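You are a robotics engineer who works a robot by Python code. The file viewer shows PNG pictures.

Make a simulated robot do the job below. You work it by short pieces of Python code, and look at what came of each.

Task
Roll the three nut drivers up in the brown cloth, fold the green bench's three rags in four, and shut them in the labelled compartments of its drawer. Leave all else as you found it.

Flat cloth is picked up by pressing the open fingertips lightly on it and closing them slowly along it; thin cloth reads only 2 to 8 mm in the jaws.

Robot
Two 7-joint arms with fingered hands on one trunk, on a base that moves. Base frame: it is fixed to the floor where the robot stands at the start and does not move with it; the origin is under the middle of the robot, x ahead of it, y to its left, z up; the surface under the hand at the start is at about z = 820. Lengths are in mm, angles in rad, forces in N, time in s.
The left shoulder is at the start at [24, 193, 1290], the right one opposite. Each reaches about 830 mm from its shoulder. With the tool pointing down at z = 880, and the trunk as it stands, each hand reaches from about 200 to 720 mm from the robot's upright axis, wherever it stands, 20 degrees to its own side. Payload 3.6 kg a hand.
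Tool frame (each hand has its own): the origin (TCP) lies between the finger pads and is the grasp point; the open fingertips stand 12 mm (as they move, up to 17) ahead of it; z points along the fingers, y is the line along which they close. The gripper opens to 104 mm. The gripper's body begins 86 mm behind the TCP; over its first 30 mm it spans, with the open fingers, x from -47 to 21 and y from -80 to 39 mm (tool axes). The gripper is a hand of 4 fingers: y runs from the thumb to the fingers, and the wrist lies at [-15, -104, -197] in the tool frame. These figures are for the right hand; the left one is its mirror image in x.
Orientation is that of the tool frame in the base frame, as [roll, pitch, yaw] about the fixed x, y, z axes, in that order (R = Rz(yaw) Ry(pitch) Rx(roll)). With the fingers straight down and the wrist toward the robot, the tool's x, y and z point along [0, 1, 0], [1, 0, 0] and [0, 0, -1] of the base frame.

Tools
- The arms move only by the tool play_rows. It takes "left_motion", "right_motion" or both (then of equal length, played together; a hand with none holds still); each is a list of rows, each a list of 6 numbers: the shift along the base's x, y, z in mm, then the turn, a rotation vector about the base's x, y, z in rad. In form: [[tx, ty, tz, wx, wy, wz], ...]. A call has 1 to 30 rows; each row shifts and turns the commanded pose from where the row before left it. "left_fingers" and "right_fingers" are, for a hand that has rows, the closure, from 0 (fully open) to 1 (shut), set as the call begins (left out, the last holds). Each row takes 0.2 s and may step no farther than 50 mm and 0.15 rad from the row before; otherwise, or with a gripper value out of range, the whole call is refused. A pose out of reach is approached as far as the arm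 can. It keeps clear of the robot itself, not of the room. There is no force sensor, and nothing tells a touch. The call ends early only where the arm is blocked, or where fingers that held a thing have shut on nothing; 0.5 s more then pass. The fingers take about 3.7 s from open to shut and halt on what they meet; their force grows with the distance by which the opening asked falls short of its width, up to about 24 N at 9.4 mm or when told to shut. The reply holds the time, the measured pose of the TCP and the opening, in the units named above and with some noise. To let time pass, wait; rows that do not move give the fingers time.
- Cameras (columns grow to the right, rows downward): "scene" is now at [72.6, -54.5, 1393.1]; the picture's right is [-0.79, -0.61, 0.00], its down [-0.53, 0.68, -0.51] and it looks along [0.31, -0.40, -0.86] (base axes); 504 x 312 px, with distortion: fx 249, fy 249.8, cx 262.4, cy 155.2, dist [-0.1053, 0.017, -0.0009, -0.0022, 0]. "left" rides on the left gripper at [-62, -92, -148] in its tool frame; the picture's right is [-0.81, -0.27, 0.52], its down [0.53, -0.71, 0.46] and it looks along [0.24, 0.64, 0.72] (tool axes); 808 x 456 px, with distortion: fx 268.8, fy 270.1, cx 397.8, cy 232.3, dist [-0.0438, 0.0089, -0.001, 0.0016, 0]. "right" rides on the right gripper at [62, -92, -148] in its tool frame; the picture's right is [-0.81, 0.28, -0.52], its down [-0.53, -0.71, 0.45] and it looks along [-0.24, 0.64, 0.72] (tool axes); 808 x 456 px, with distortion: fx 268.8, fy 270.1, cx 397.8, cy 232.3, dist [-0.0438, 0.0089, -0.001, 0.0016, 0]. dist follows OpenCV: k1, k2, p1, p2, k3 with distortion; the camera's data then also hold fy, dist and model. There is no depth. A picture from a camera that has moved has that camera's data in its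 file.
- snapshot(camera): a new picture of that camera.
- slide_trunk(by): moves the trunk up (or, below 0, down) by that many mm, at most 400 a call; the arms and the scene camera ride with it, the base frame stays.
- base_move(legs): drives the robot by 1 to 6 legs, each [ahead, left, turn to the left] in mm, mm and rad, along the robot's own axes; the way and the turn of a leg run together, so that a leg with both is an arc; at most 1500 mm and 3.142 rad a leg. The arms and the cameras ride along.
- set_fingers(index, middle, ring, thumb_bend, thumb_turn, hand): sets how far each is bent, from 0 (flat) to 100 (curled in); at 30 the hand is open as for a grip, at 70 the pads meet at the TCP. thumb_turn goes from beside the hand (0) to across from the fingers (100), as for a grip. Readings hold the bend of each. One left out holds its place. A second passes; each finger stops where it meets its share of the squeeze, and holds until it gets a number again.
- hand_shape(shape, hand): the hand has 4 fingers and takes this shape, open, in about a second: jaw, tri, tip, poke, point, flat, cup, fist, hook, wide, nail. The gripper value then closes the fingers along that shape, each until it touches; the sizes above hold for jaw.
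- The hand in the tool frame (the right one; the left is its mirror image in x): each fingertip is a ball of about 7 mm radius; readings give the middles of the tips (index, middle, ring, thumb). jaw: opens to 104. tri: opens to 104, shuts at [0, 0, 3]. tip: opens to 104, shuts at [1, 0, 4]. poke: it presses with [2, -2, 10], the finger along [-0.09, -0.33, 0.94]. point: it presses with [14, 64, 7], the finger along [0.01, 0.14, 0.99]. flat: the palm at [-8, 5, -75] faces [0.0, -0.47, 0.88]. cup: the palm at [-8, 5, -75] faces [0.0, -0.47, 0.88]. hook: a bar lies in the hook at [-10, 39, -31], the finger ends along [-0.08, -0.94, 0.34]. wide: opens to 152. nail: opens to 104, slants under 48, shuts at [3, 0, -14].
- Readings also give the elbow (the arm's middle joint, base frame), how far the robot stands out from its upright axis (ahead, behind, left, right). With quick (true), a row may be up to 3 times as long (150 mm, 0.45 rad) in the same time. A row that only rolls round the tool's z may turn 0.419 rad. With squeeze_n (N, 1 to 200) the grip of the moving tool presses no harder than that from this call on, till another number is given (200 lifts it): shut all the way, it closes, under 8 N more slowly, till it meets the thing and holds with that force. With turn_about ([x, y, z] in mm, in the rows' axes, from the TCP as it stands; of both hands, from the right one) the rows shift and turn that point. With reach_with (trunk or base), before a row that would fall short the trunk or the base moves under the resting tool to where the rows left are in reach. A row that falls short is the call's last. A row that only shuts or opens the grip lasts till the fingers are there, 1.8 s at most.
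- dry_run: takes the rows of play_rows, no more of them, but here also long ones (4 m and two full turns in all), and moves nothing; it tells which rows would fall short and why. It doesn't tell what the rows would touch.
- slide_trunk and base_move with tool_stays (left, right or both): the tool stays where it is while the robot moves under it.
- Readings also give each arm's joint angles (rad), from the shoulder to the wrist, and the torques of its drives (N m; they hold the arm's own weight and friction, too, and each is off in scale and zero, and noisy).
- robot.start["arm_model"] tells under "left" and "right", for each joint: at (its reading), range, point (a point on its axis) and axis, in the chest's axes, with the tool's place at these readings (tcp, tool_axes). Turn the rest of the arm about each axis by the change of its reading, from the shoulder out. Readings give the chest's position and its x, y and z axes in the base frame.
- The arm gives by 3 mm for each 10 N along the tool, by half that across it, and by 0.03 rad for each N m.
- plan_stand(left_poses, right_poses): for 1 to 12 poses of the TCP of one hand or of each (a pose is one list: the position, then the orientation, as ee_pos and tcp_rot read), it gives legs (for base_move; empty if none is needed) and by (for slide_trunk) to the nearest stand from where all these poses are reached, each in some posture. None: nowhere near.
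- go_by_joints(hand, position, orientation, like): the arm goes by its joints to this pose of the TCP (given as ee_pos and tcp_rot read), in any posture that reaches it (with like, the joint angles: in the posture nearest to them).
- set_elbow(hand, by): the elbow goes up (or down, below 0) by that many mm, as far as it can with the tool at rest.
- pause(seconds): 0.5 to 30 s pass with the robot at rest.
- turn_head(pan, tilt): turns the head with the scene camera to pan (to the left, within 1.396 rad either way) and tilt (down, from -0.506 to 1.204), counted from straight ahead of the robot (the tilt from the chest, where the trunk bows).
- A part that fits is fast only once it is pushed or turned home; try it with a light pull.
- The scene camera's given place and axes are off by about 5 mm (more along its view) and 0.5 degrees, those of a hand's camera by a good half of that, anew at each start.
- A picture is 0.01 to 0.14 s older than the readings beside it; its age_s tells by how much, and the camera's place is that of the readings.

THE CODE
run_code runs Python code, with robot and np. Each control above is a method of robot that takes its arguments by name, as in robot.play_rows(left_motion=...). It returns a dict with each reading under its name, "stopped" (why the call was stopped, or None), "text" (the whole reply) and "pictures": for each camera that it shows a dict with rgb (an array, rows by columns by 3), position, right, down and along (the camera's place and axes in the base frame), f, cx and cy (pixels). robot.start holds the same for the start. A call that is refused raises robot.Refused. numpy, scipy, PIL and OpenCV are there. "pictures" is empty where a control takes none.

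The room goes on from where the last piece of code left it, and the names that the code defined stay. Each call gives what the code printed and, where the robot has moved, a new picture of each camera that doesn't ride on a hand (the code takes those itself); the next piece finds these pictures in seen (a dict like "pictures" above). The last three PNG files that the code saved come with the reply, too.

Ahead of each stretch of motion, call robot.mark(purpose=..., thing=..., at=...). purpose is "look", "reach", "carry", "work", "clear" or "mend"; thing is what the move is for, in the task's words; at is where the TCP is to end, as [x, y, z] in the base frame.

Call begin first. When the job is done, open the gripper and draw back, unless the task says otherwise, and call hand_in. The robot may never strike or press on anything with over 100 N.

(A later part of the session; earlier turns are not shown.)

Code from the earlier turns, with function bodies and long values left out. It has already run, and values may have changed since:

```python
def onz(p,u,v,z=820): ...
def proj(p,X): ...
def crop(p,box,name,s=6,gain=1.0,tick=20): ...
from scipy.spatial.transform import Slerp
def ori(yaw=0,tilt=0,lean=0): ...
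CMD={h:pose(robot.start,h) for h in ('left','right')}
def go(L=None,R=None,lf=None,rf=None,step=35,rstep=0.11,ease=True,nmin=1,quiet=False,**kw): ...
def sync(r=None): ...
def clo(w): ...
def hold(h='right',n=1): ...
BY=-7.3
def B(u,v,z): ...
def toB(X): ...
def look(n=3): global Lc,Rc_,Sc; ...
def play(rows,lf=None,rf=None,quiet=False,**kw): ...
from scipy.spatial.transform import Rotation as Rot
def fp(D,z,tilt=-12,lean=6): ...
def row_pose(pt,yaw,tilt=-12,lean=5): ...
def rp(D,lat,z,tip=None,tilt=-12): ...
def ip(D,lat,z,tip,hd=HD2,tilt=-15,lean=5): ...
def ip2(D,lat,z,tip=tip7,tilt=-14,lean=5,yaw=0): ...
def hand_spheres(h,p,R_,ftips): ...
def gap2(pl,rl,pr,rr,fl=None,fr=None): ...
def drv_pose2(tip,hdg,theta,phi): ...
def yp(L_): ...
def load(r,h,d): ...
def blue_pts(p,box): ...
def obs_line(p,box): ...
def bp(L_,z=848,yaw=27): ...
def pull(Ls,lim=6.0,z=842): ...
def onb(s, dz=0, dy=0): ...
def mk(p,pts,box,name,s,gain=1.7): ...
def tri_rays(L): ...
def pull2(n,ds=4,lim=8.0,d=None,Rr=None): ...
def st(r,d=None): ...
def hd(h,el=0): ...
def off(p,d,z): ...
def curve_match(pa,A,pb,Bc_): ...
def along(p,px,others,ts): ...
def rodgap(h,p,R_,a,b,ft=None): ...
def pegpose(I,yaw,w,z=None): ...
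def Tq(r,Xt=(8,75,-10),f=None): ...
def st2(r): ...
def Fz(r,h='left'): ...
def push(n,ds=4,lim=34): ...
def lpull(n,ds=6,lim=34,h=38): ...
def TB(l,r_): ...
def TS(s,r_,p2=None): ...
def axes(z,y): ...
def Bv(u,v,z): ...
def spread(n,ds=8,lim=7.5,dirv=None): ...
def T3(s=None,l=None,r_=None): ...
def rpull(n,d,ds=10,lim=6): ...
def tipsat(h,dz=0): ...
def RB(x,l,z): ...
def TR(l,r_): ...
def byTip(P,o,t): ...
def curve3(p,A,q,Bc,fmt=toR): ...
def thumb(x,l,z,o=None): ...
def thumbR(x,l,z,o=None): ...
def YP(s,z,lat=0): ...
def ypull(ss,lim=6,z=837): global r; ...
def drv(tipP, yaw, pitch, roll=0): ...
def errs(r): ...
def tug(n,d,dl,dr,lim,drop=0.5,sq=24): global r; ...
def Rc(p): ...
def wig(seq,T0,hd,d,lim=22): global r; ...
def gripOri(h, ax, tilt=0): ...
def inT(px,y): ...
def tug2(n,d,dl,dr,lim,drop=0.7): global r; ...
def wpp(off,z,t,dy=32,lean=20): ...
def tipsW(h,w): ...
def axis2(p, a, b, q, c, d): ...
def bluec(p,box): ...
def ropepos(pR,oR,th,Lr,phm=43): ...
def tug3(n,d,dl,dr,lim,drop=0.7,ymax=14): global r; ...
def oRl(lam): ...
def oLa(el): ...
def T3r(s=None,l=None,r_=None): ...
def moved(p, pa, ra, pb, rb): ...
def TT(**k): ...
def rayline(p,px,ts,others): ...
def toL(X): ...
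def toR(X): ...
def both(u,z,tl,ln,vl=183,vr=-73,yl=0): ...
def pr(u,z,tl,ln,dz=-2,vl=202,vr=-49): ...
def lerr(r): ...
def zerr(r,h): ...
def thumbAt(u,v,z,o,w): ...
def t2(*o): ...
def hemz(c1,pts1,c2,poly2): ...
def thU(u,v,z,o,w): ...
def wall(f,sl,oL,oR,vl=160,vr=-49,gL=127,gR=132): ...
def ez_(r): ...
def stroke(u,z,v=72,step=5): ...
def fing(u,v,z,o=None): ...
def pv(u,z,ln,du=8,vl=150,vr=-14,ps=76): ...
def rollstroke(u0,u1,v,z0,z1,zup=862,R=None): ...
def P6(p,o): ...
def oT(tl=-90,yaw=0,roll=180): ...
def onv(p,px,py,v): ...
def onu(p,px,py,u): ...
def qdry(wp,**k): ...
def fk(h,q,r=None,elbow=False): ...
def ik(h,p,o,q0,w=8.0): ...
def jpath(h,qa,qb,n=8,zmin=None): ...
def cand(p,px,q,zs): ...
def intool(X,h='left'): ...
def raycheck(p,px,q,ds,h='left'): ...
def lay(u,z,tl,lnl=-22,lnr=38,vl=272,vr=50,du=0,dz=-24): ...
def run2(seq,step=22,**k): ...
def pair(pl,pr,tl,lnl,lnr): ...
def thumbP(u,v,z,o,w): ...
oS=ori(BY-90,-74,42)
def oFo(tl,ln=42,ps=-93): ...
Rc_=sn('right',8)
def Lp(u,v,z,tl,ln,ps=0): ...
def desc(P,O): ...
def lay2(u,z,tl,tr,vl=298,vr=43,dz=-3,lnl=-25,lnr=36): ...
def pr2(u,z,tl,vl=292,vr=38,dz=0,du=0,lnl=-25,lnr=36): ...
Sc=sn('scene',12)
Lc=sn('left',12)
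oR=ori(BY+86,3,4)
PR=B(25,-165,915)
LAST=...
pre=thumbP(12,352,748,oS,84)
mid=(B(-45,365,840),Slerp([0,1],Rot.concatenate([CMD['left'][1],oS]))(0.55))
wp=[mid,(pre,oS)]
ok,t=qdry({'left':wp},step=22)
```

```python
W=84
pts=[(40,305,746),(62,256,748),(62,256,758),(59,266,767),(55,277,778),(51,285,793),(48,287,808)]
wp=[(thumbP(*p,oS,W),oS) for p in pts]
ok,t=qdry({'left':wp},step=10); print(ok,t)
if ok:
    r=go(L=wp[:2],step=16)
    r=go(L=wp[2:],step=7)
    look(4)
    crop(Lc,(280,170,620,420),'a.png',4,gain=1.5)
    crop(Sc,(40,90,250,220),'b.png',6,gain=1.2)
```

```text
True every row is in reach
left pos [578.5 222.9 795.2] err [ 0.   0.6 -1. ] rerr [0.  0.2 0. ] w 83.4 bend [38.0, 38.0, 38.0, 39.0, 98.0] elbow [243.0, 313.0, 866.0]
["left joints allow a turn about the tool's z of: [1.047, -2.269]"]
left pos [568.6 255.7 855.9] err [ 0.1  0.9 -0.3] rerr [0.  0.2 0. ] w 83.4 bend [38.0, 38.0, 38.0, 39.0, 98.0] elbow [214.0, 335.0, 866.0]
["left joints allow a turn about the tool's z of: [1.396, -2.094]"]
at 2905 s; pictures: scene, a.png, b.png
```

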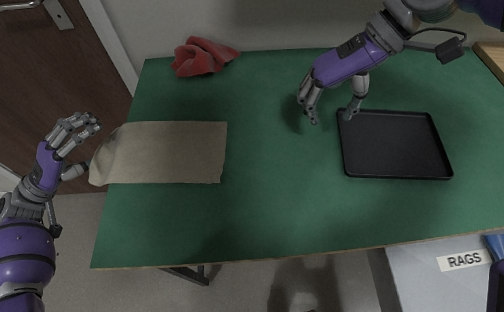

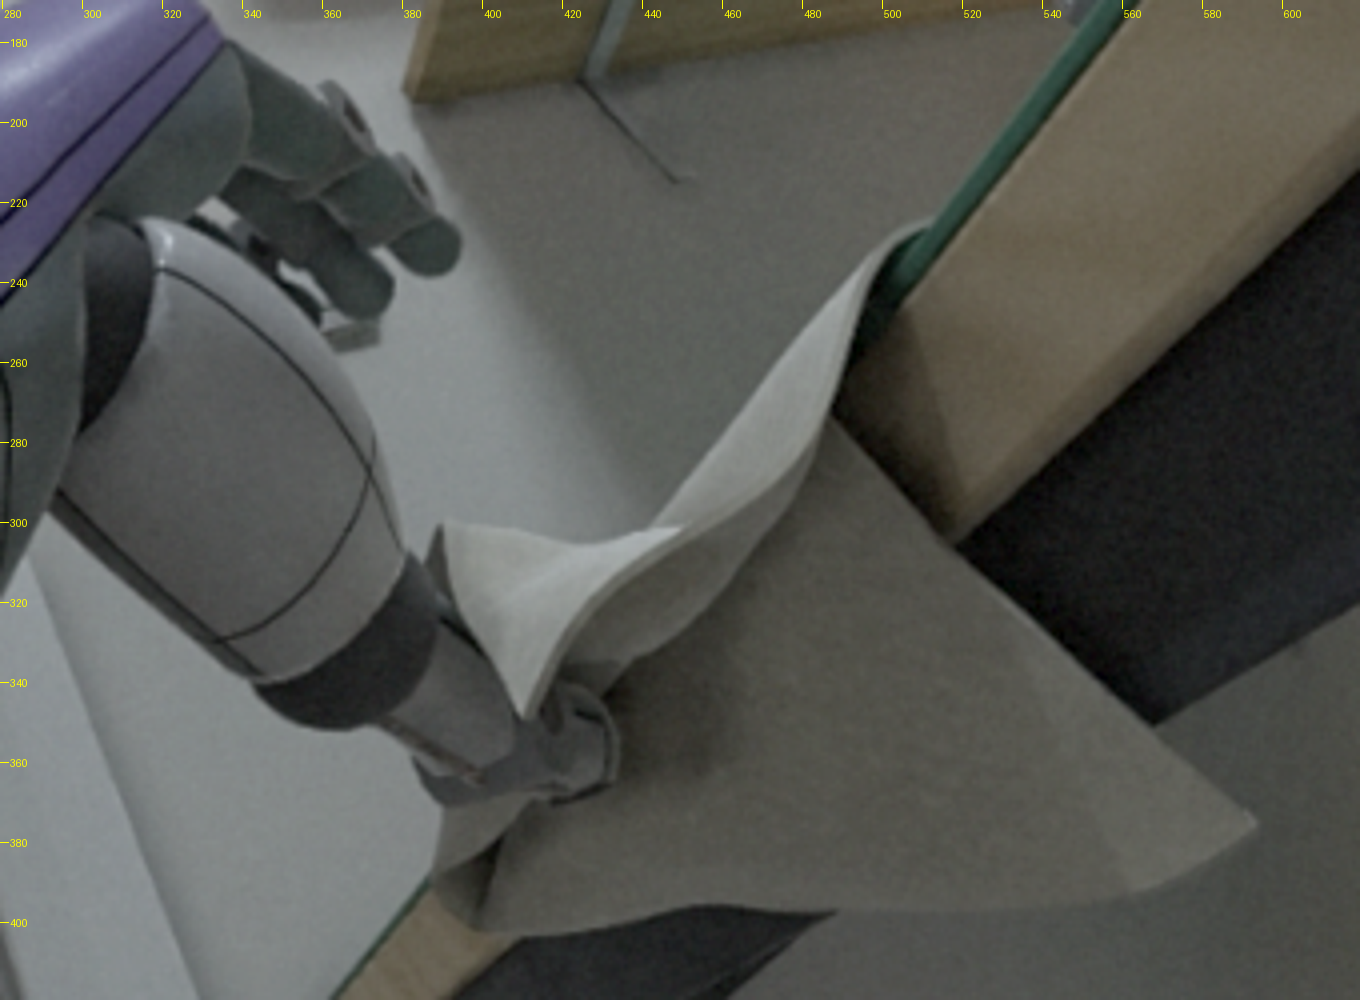

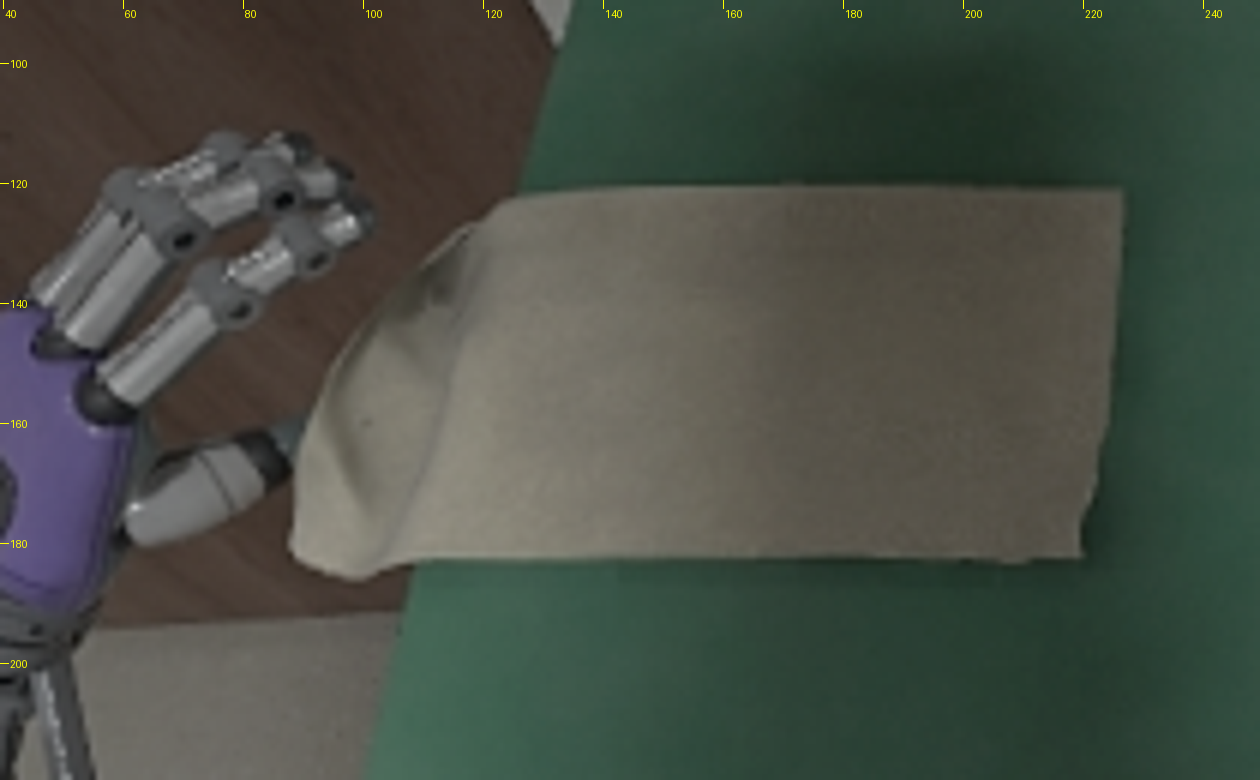

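```python
L0=dict(Lc); L0['position']=(np.array(Lc['position'])+np.array([540.9,323.9,795.6])-np.array(LAST['left_ee_pos'])).tolist()
print(toB(np.array(L0['position'])).round(),toB(np.array(Lc['position'])).round())
print('corner',t2((L0,(529,278)),(Lc,(594,375))),'crease',t2((L0,(411,323)),(Lc,(400,402))))
e0=np.array([(529,278),(510,290),(487,303),(468,308),(450,313),(430,318),(411,323)],float)
for px in [(560,393),(525,397),(489,397),(455,396),(425,401)]:
    best=None
    for v in np.arange(235,300,1.):
        X=onv(Lc,*px,v); q=proj(L0,B(*X)); y=np.interp(q[0],e0[::-1,0],e0[::-1,1]); d=abs(q[1]-y)
        if 405<q[0]<535 and (best is None or d<best[0]): best=(round(d,1),np.round(X),np.round(q))
    print(px,best)
print('frame',t2((L0,(516,265)),(Lc,(568,351))))
```

```text
[-140.  431.  723.] [-104.  367.  783.]
corner (array([  0., 240., 752.]), array([0.7, 0.7])) crease (array([117., 285., 797.]), array([0.7, 0.7]))
(560, 393) (np.float64(0.1), array([ 14., 252., 754.]), array([508., 291.]))
(525, 397) (np.float64(0.1), array([ 37., 252., 759.]), array([490., 301.]))
(489, 397) (np.float64(0.0), array([ 59., 256., 768.]), array([469., 308.]))
(455, 396) (np.float64(0.0), array([ 85., 261., 779.]), array([448., 314.]))
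(425, 401) (np.float64(0.2), array([ 98., 276., 788.]), array([427., 319.]))
frame (array([ -0., 242., 766.]), array([1.2, 1.2]))
at 2905 s; pictures: none, as the robot has not moved
```

```python
pts=[(54,292,785),(72,290,764),(101,256,765),(101,255,778),(97,265,788),(90,268,799)]
wp=[(thumbP(*p,oS,W),oS) for p in pts]
ok,t=qdry({'left':wp},step=10); print(ok,t)
if ok:
    robot.mark(purpose='mend',thing='beige rag',at=wp[-1][0].tolist())
    r=go(L=wp[:3],step=12)
    r=go(L=wp[3:],step=6)
    look(4)
    crop(Lc,(330,220,680,456),'a.png',4,gain=1.5)
    crop(Sc,(40,90,250,220),'b.png',6,gain=1.2)
```

```text
True every row is in reach
left pos [616.9 217.8 812.7] err [-0.3  0.5 -0.5] rerr [0.  0.2 0. ] w 83.4 bend [38.0, 38.0, 38.0, 39.0, 98.0] elbow [281.0, 307.0, 883.0]
["left joints allow a turn about the tool's z of: [0.873, -2.094]"]
left pos [608.1 231.4 846.5] err [ 0.3  0.8 -0.7] rerr [0.1 0.2 0.1] w 83.7 bend [38.0, 38.0, 38.0, 38.0, 98.0] elbow [254.0, 321.0, 875.0]
["left joints allow a turn about the tool's z of: [1.222, -2.094]"]
at 2910 s; pictures: scene, a.png, b.png
```

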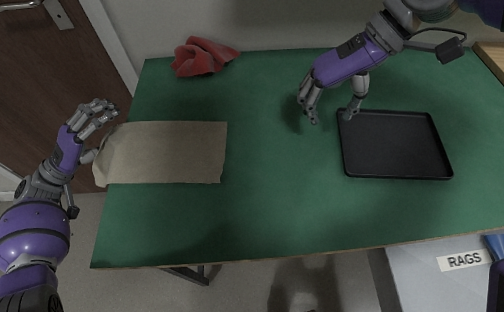

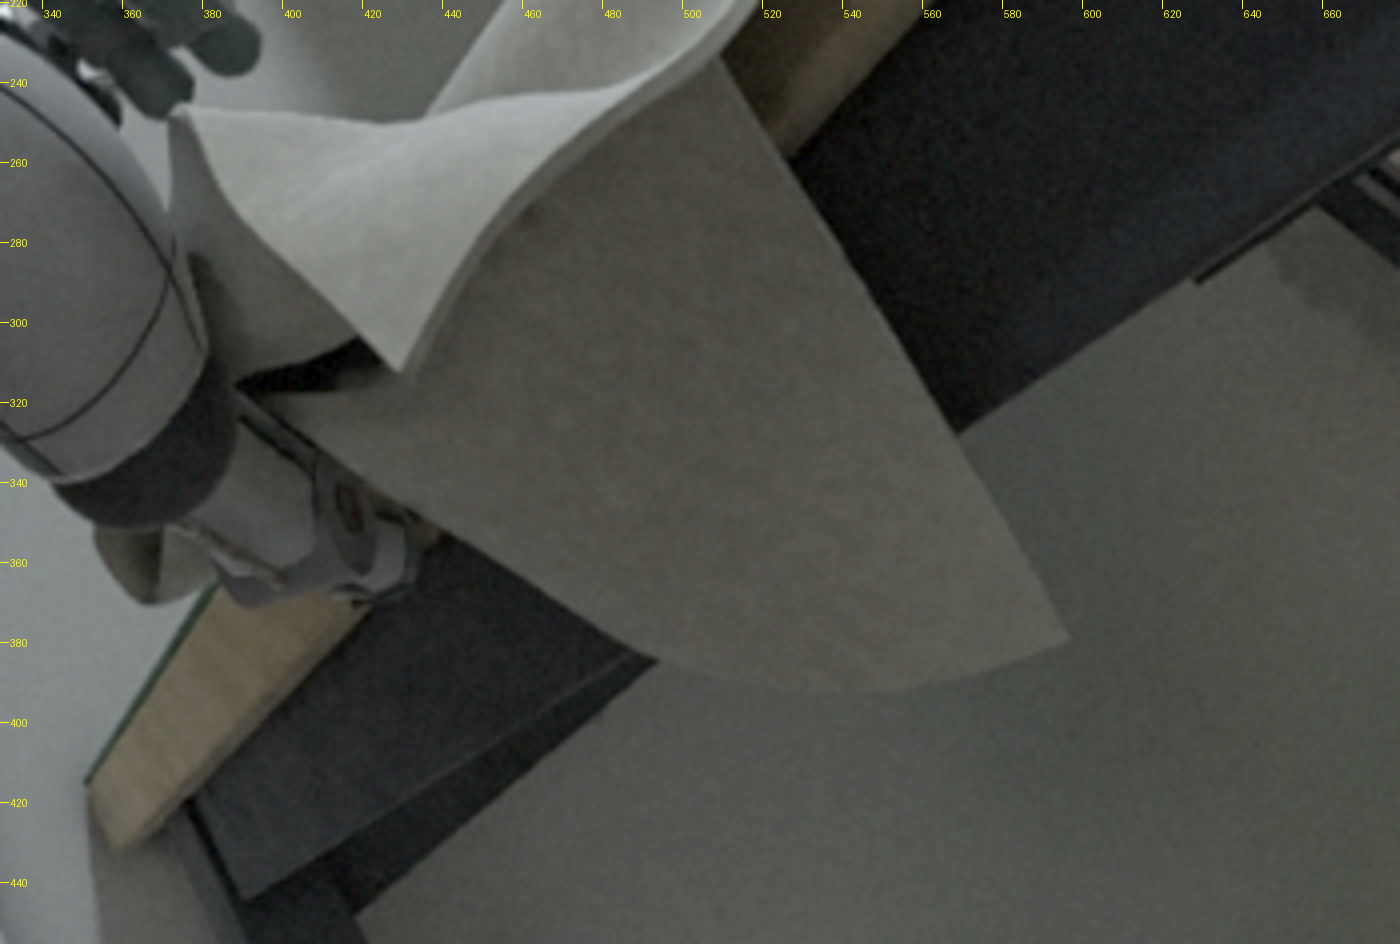

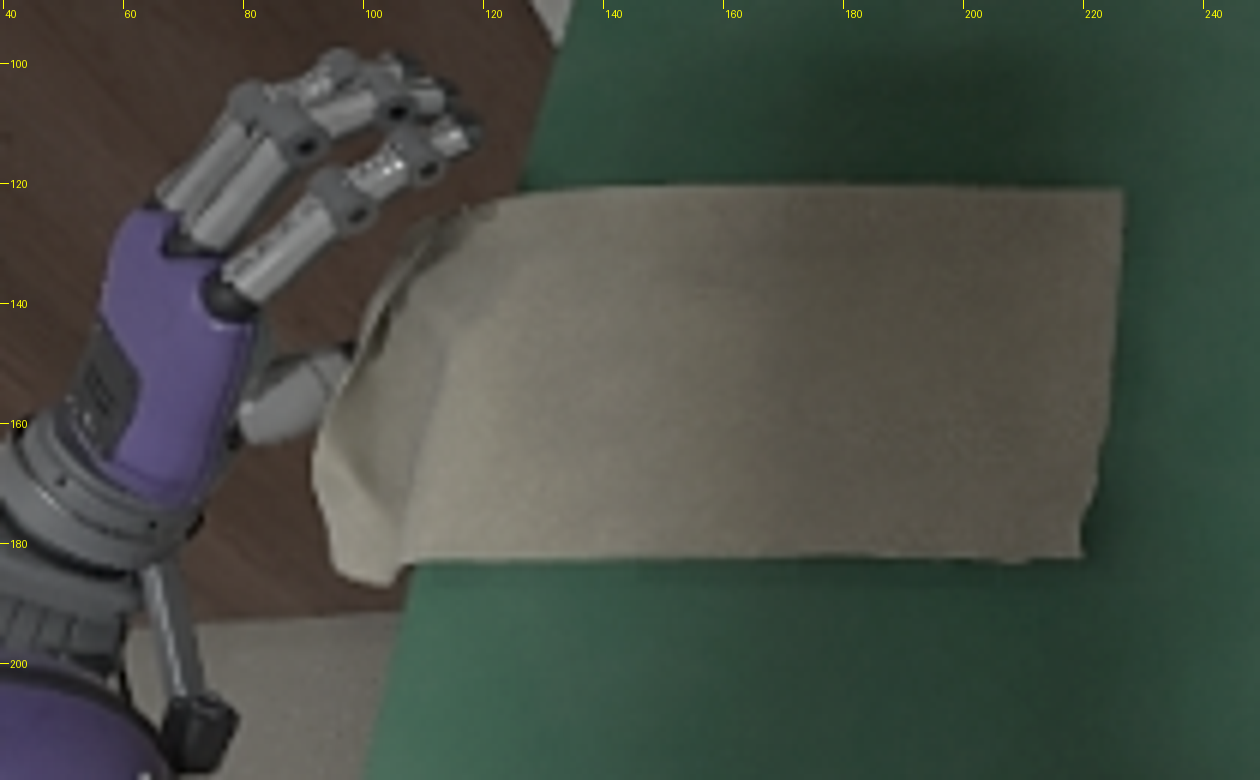

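```python
pts=[(78,271,806),(64,274,812),(52,278,816)]
wp=[(thumbP(*p,oS,W),oS) for p in pts]
robot.mark(purpose='reach',thing='beige rag',at=wp[-1][0].tolist())
r=go(L=wp,step=6)
look(4)
crop(Lc,(330,220,680,456),'a.png',4,gain=1.5)
crop(Sc,(40,90,250,220),'b.png',6,gain=1.2)
```

```text
left pos [571.8 245.7 863.9] err [ 0.5  0.3 -0.3] rerr [0.  0.2 0. ] w 83.7 bend [38.0, 38.0, 38.0, 38.0, 98.0] elbow [210.0, 335.0, 865.0]
["left joints allow a turn about the tool's z of: [1.396, -2.094]"]
at 2912 s; pictures: scene, a.png, b.png
```

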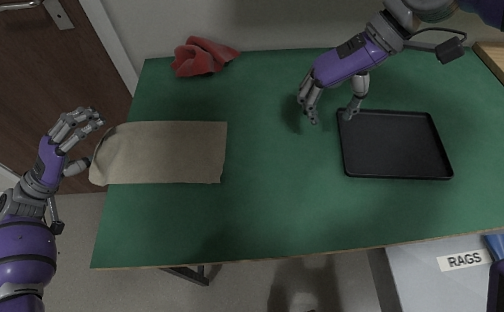

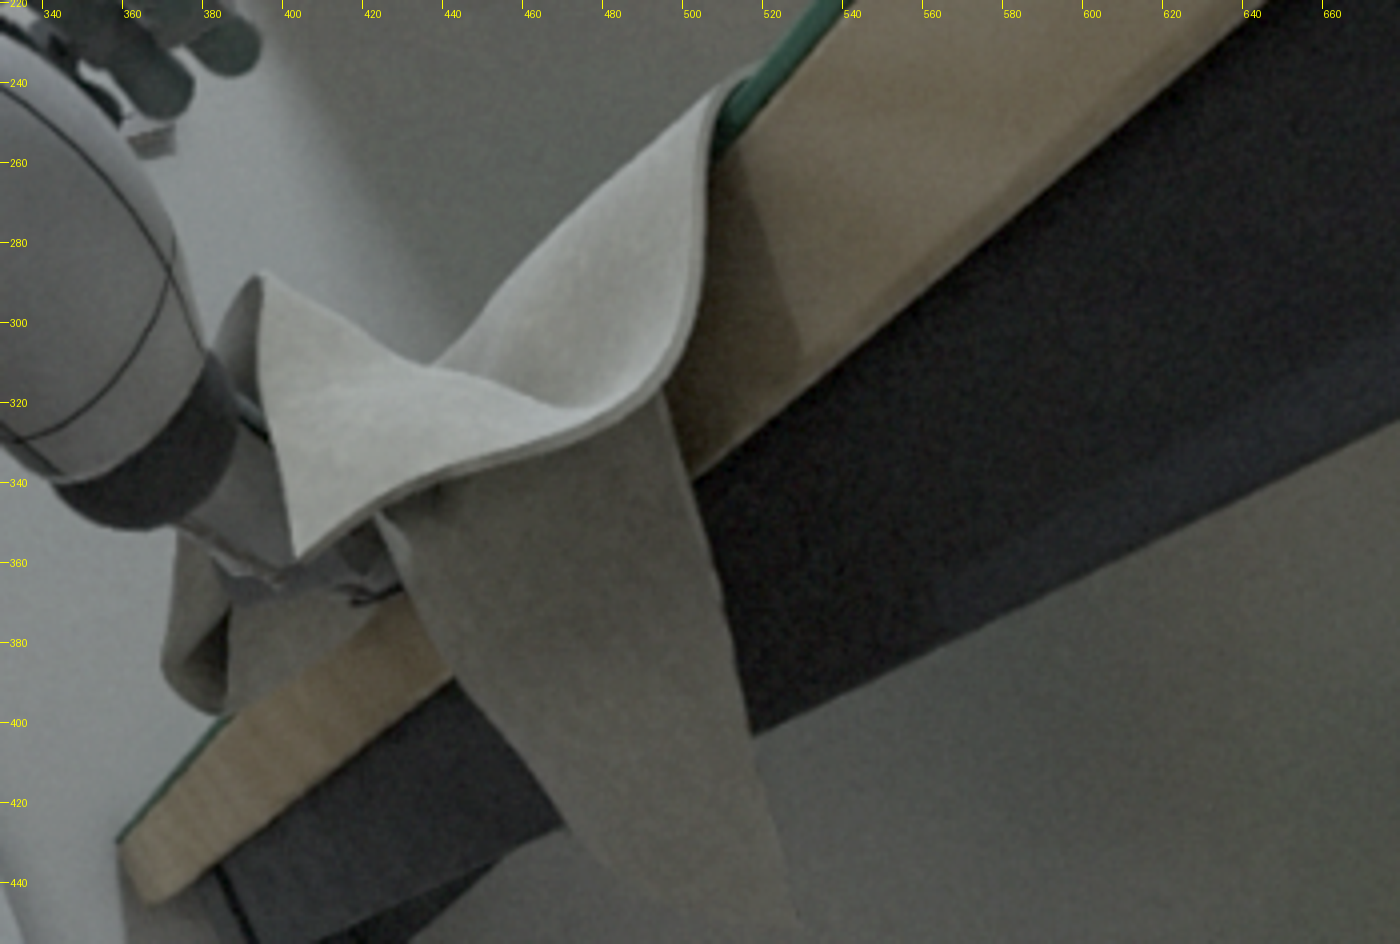

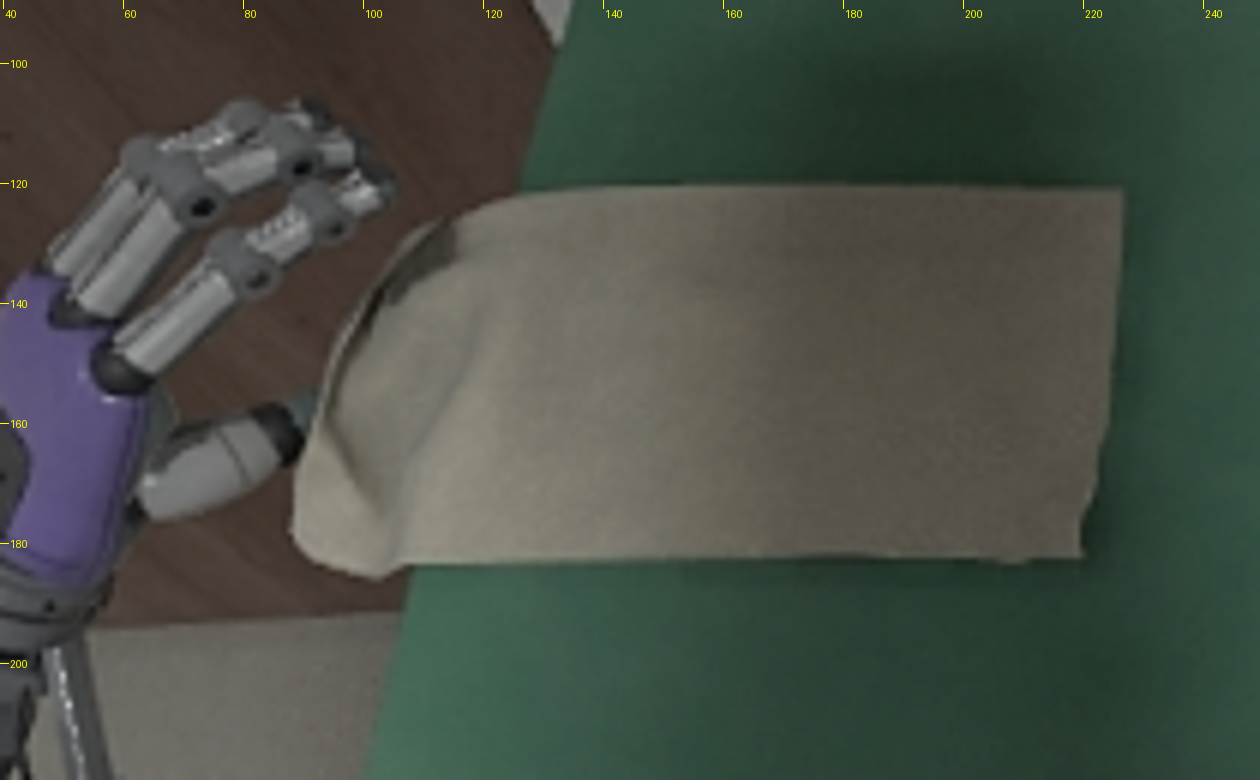

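```python
r=go(L=[(thumbP(52,277,825,oS,0),oS)],lf=1,nmin=16,ease=False,squeeze_n=20)
look(4)
crop(Lc,(330,200,680,456),'a.png',4,gain=1.5)
crop(Sc,(40,90,250,220),'b.png',6,gain=1.2)
```

```text
left pos [573.1 257.4 831.7] err [ 0.4  1.5 -1.1] rerr [0.  0.1 0. ] w 0.0 bend [70.0, 71.0, 72.0, 70.0, 100.0] elbow [229.0, 333.0, 871.0]
["left joints allow a turn about the tool's z of: [1.222, -2.094]"]
at 2916 s; pictures: scene, a.png, b.png
```

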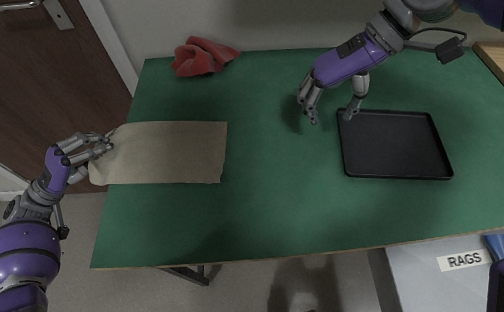

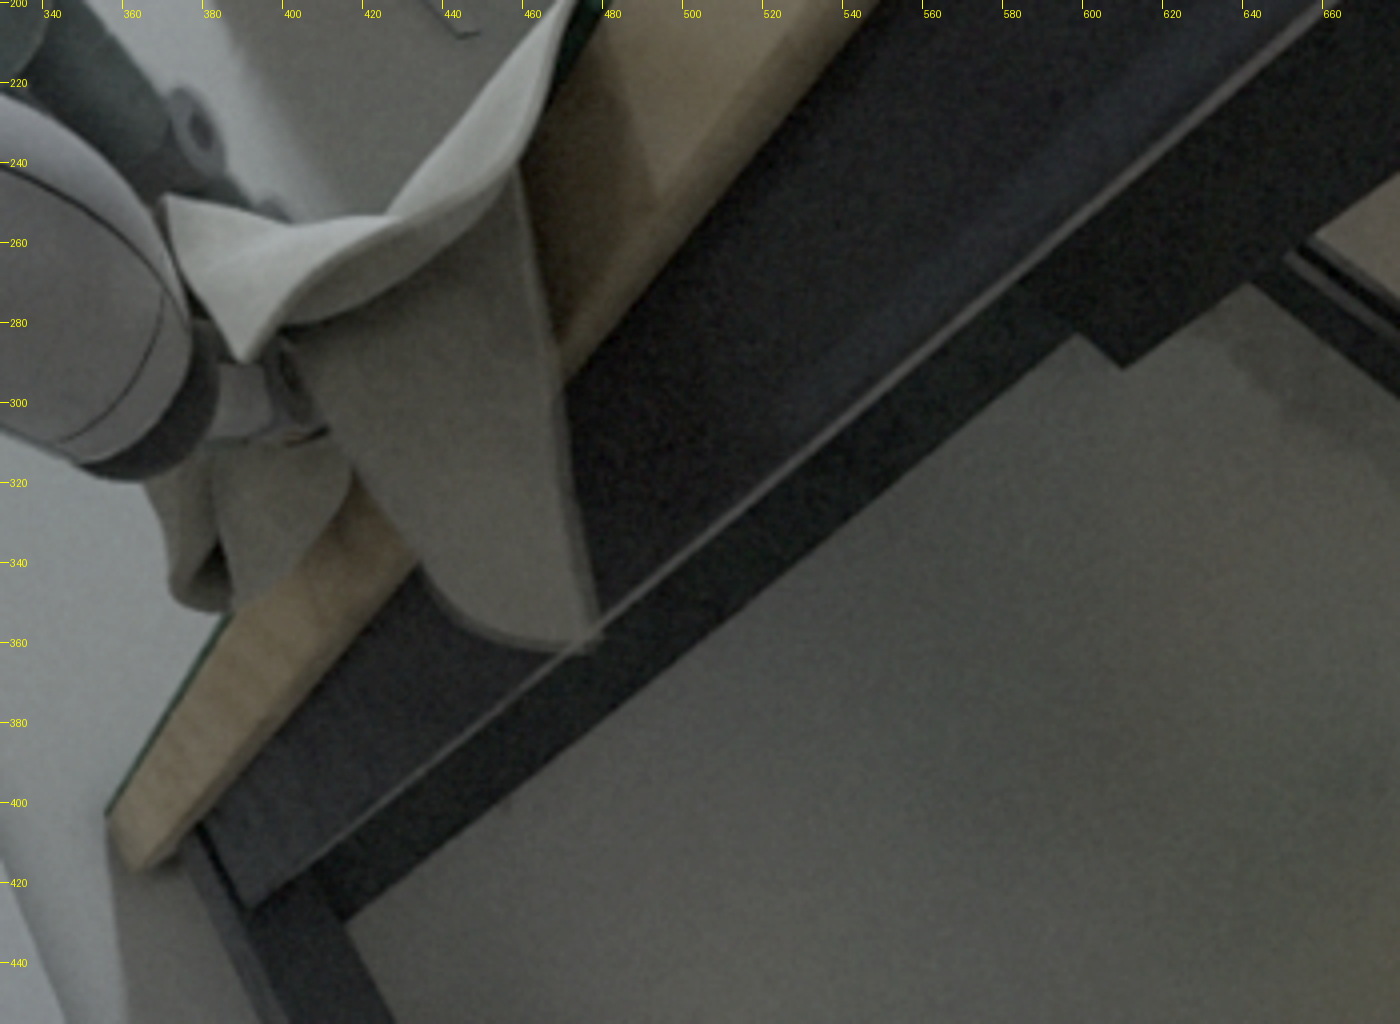

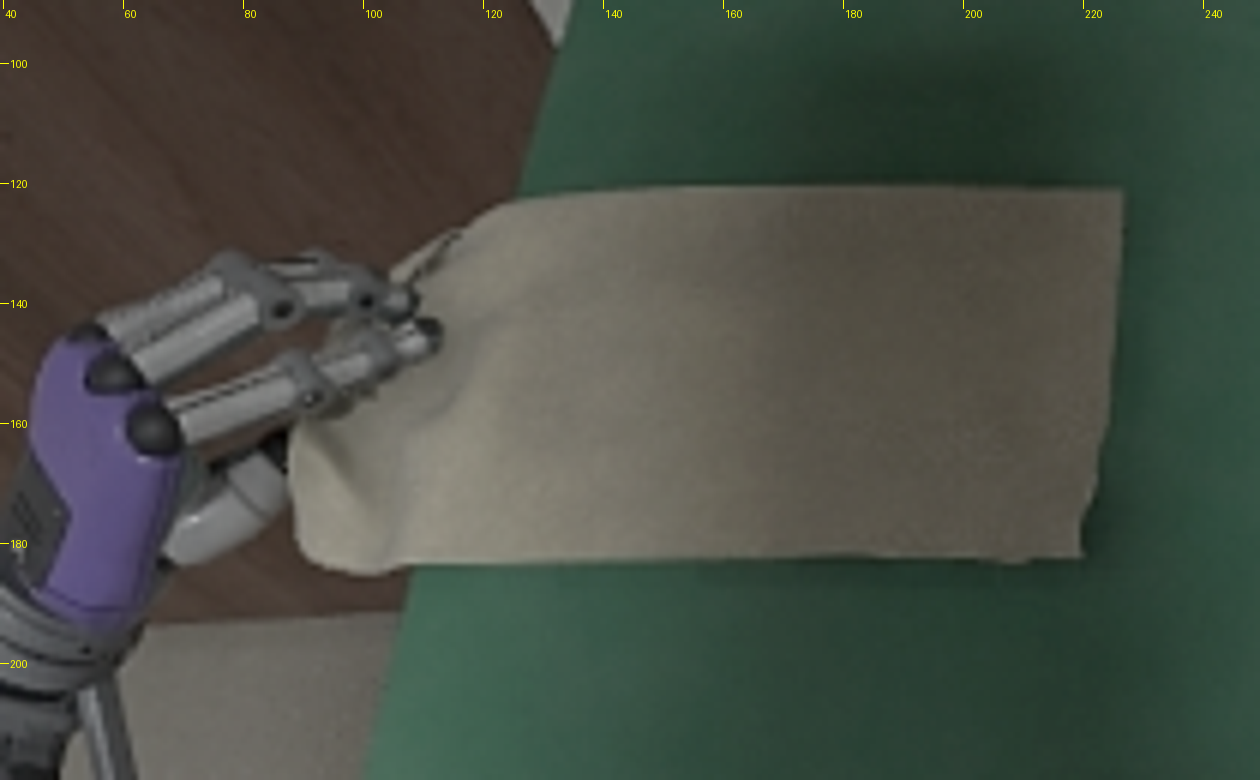

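```python
wp=[(B(50,260,870),oFo(-55)),(B(47,217,912),oFo(-30)),(B(44,167,924),oFo(-5)),(B(41,118,905),oFo(15)),(B(38,82,872),oFo(28))]
ok,t=qdry({'left':wp+[(B(37,66,843),oFo(32))]},step=14); print(ok,t)
if ok:
    robot.mark(purpose='work',thing='beige rag',at=B(37,66,843).tolist())
    r=go(L=wp,step=14)
    look(4)
    crop(Lc,(250,150,620,420),'a.png',4,gain=1.4)
    crop(Sc,(100,70,290,220),'b.png',6,gain=1.2)
    crop(Rc_,(200,100,520,340),'c.png',4,gain=1.4)
```

```text
True every row is in reach
left pos [537.1  65.1 871. ] err [ 1.1  1.2 -1. ] rerr [-0.  -0.1  0.3] w 0.0 bend [69.0, 71.0, 72.0, 70.0, 100.0] elbow [317.0, 342.1, 929.0]
["left joints allow a turn about the tool's z of: [3.665, -1.745]"]
at 2921 s; pictures: scene, a.png, b.png, c.png
```

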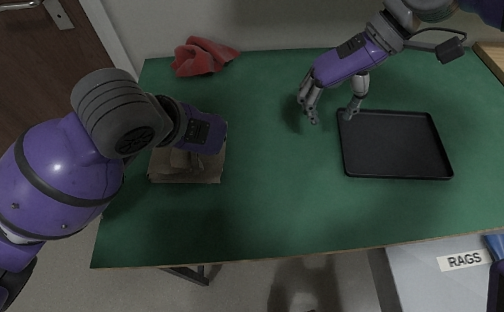

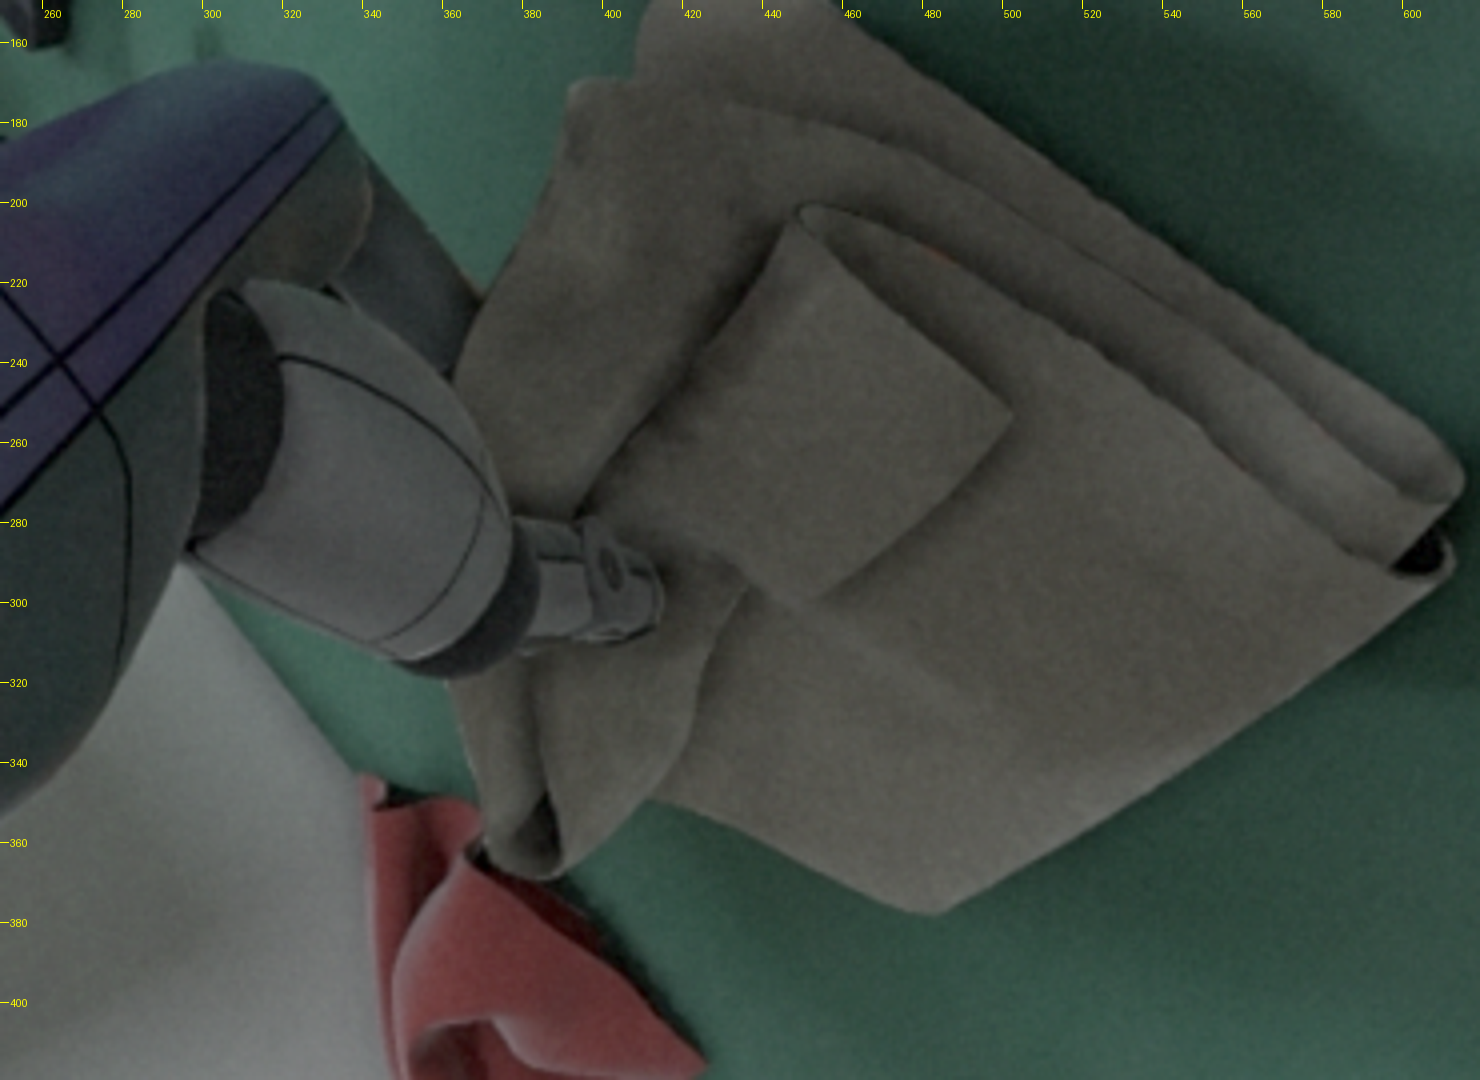

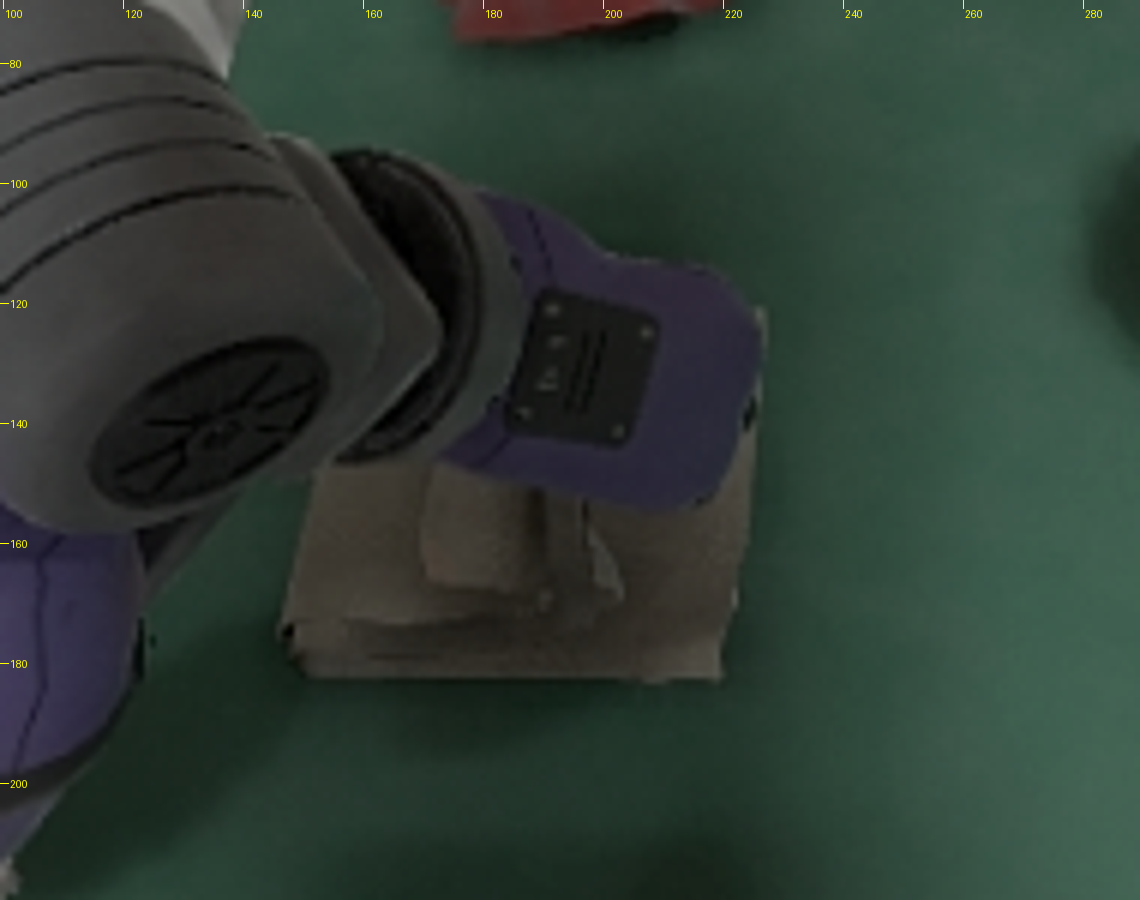

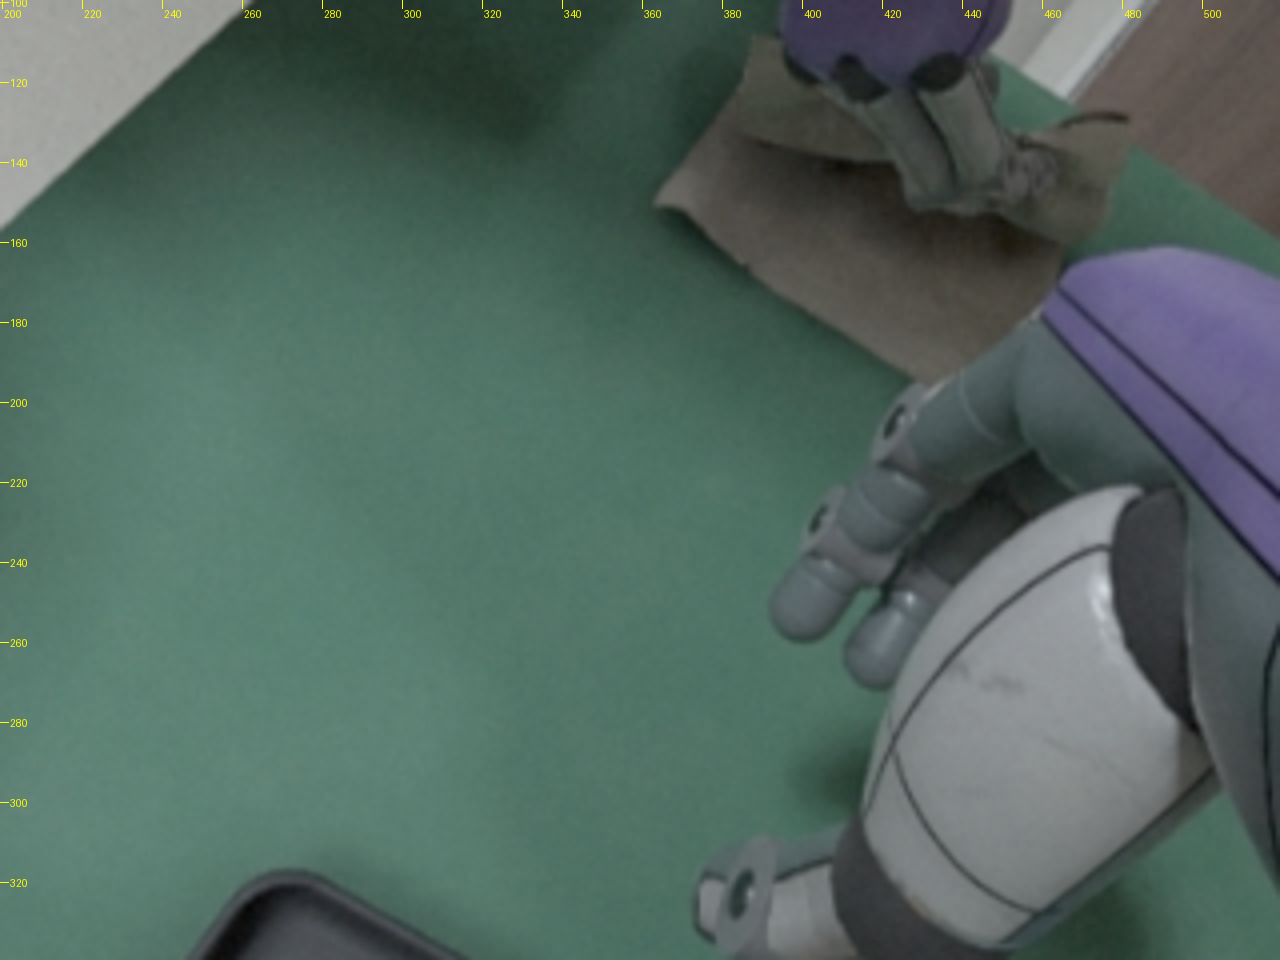

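```python
print('flap corner',t2((Lc,(502.5,253)),(Sc,(170.5,166.5))))
print('flap fold end',t2((Lc,(450,201)),(Sc,(191,169))))
print('inner corner',t2((Lc,(392,170)),(Sc,(203,169))),t2((Lc,(392,170)),(Rc_,(388,109))))
print('outer crease near',t2((Lc,(612,290)),(Sc,(146,174.5))))
print('inner crease near',t2((Lc,(615,268)),(Sc,(149,180))))
print('crease far',toB(onz(Lc,484,378,835)).round())
print('loop end',t2((Lc,(382,369)),(Rc_,(481,129))))
print('lower right corners',toB(onz(Sc,219.5,182.5,824)).round(),toB(onz(Sc,227,121,826)).round())
```

```text
flap corner (array([-18., 126., 845.]), array([0.1, 0.1]))
flap fold end (array([-27.,  86., 848.]), array([0.1, 0.1]))
inner corner (array([-40.,  59., 872.]), array([2.3, 2.3])) (array([-39.,  64., 879.]), array([2.9, 2.9]))
outer crease near (array([-27., 176., 832.]), array([2., 2.]))
inner crease near (array([-36., 170., 828.]), array([1.4, 1.4]))
crease far [ 95. 168. 835.]
loop end (array([ 87., 112., 899.]), array([2.6, 2.6]))
lower right corners [-46.  37. 824.] [100.  25. 826.]
at 2921 s; pictures: none, as the robot has not moved
```

```python
r=go(L=[(B(36,64,844),oFo(32))],step=9)
r=play(hold('left',4),lf=clo(22))
wp=[(B(44,42,843),oFo(32)),(B(56,12,845),oFo(32)),(B(56,-4,862),oFo(30)),(B(40,10,925),oFo(15))]
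print([gap2(*w,*CMD['right'])[0] for w in wp])
ok,t=qdry({'left':wp},step=12); print(ok,t)
if ok:
    robot.mark(purpose='clear',thing='beige rag',at=wp[-1][0].tolist())
    r=go(L=wp,step=12)
    look(4)
    crop(Lc,(300,200,680,456),'a.png',4,gain=1.4)
    crop(Sc,(100,70,290,220),'b.png',6,gain=1.2)
    crop(Rc_,(300,60,540,240),'c.png',5,gain=1.4)
```

```text
left pos [532.1  48.  842.6] err [ 0.4  1.7 -1.4] rerr [-0.2 -0.   0.3] w 0.0 bend [69.0, 71.0, 72.0, 70.0, 100.0] elbow [317.0, 323.0, 917.0]
["left joints allow a turn about the tool's z of: [3.316, -1.745]"]
left pos [532.1  48.  843.7] err [ 0.4  1.7 -0.3] rerr [-0.3 -0.1  0.3] w 23.0 bend [63.0, 62.0, 61.0, 61.0, 100.0] elbow [317.0, 323.0, 918.0]
["left joints allow a turn about the tool's z of: [3.316, -1.745]"]
[np.float64(82.4), np.float64(51.4), np.float64(34.6), np.float64(65.2)]
True every row is in reach
left pos [529.   -6.3 923.8] err [ 0.2  1.5 -1.2] rerr [-0.1  0.   0.1] w 23.5 bend [61.0, 62.0, 61.0, 60.0, 100.0] elbow [342.0, 287.0, 922.0]
["left joints allow a turn about the tool's z of: [3.84, -1.571]"]
at 2927 s; pictures: scene, a.png, b.png, c.png
```

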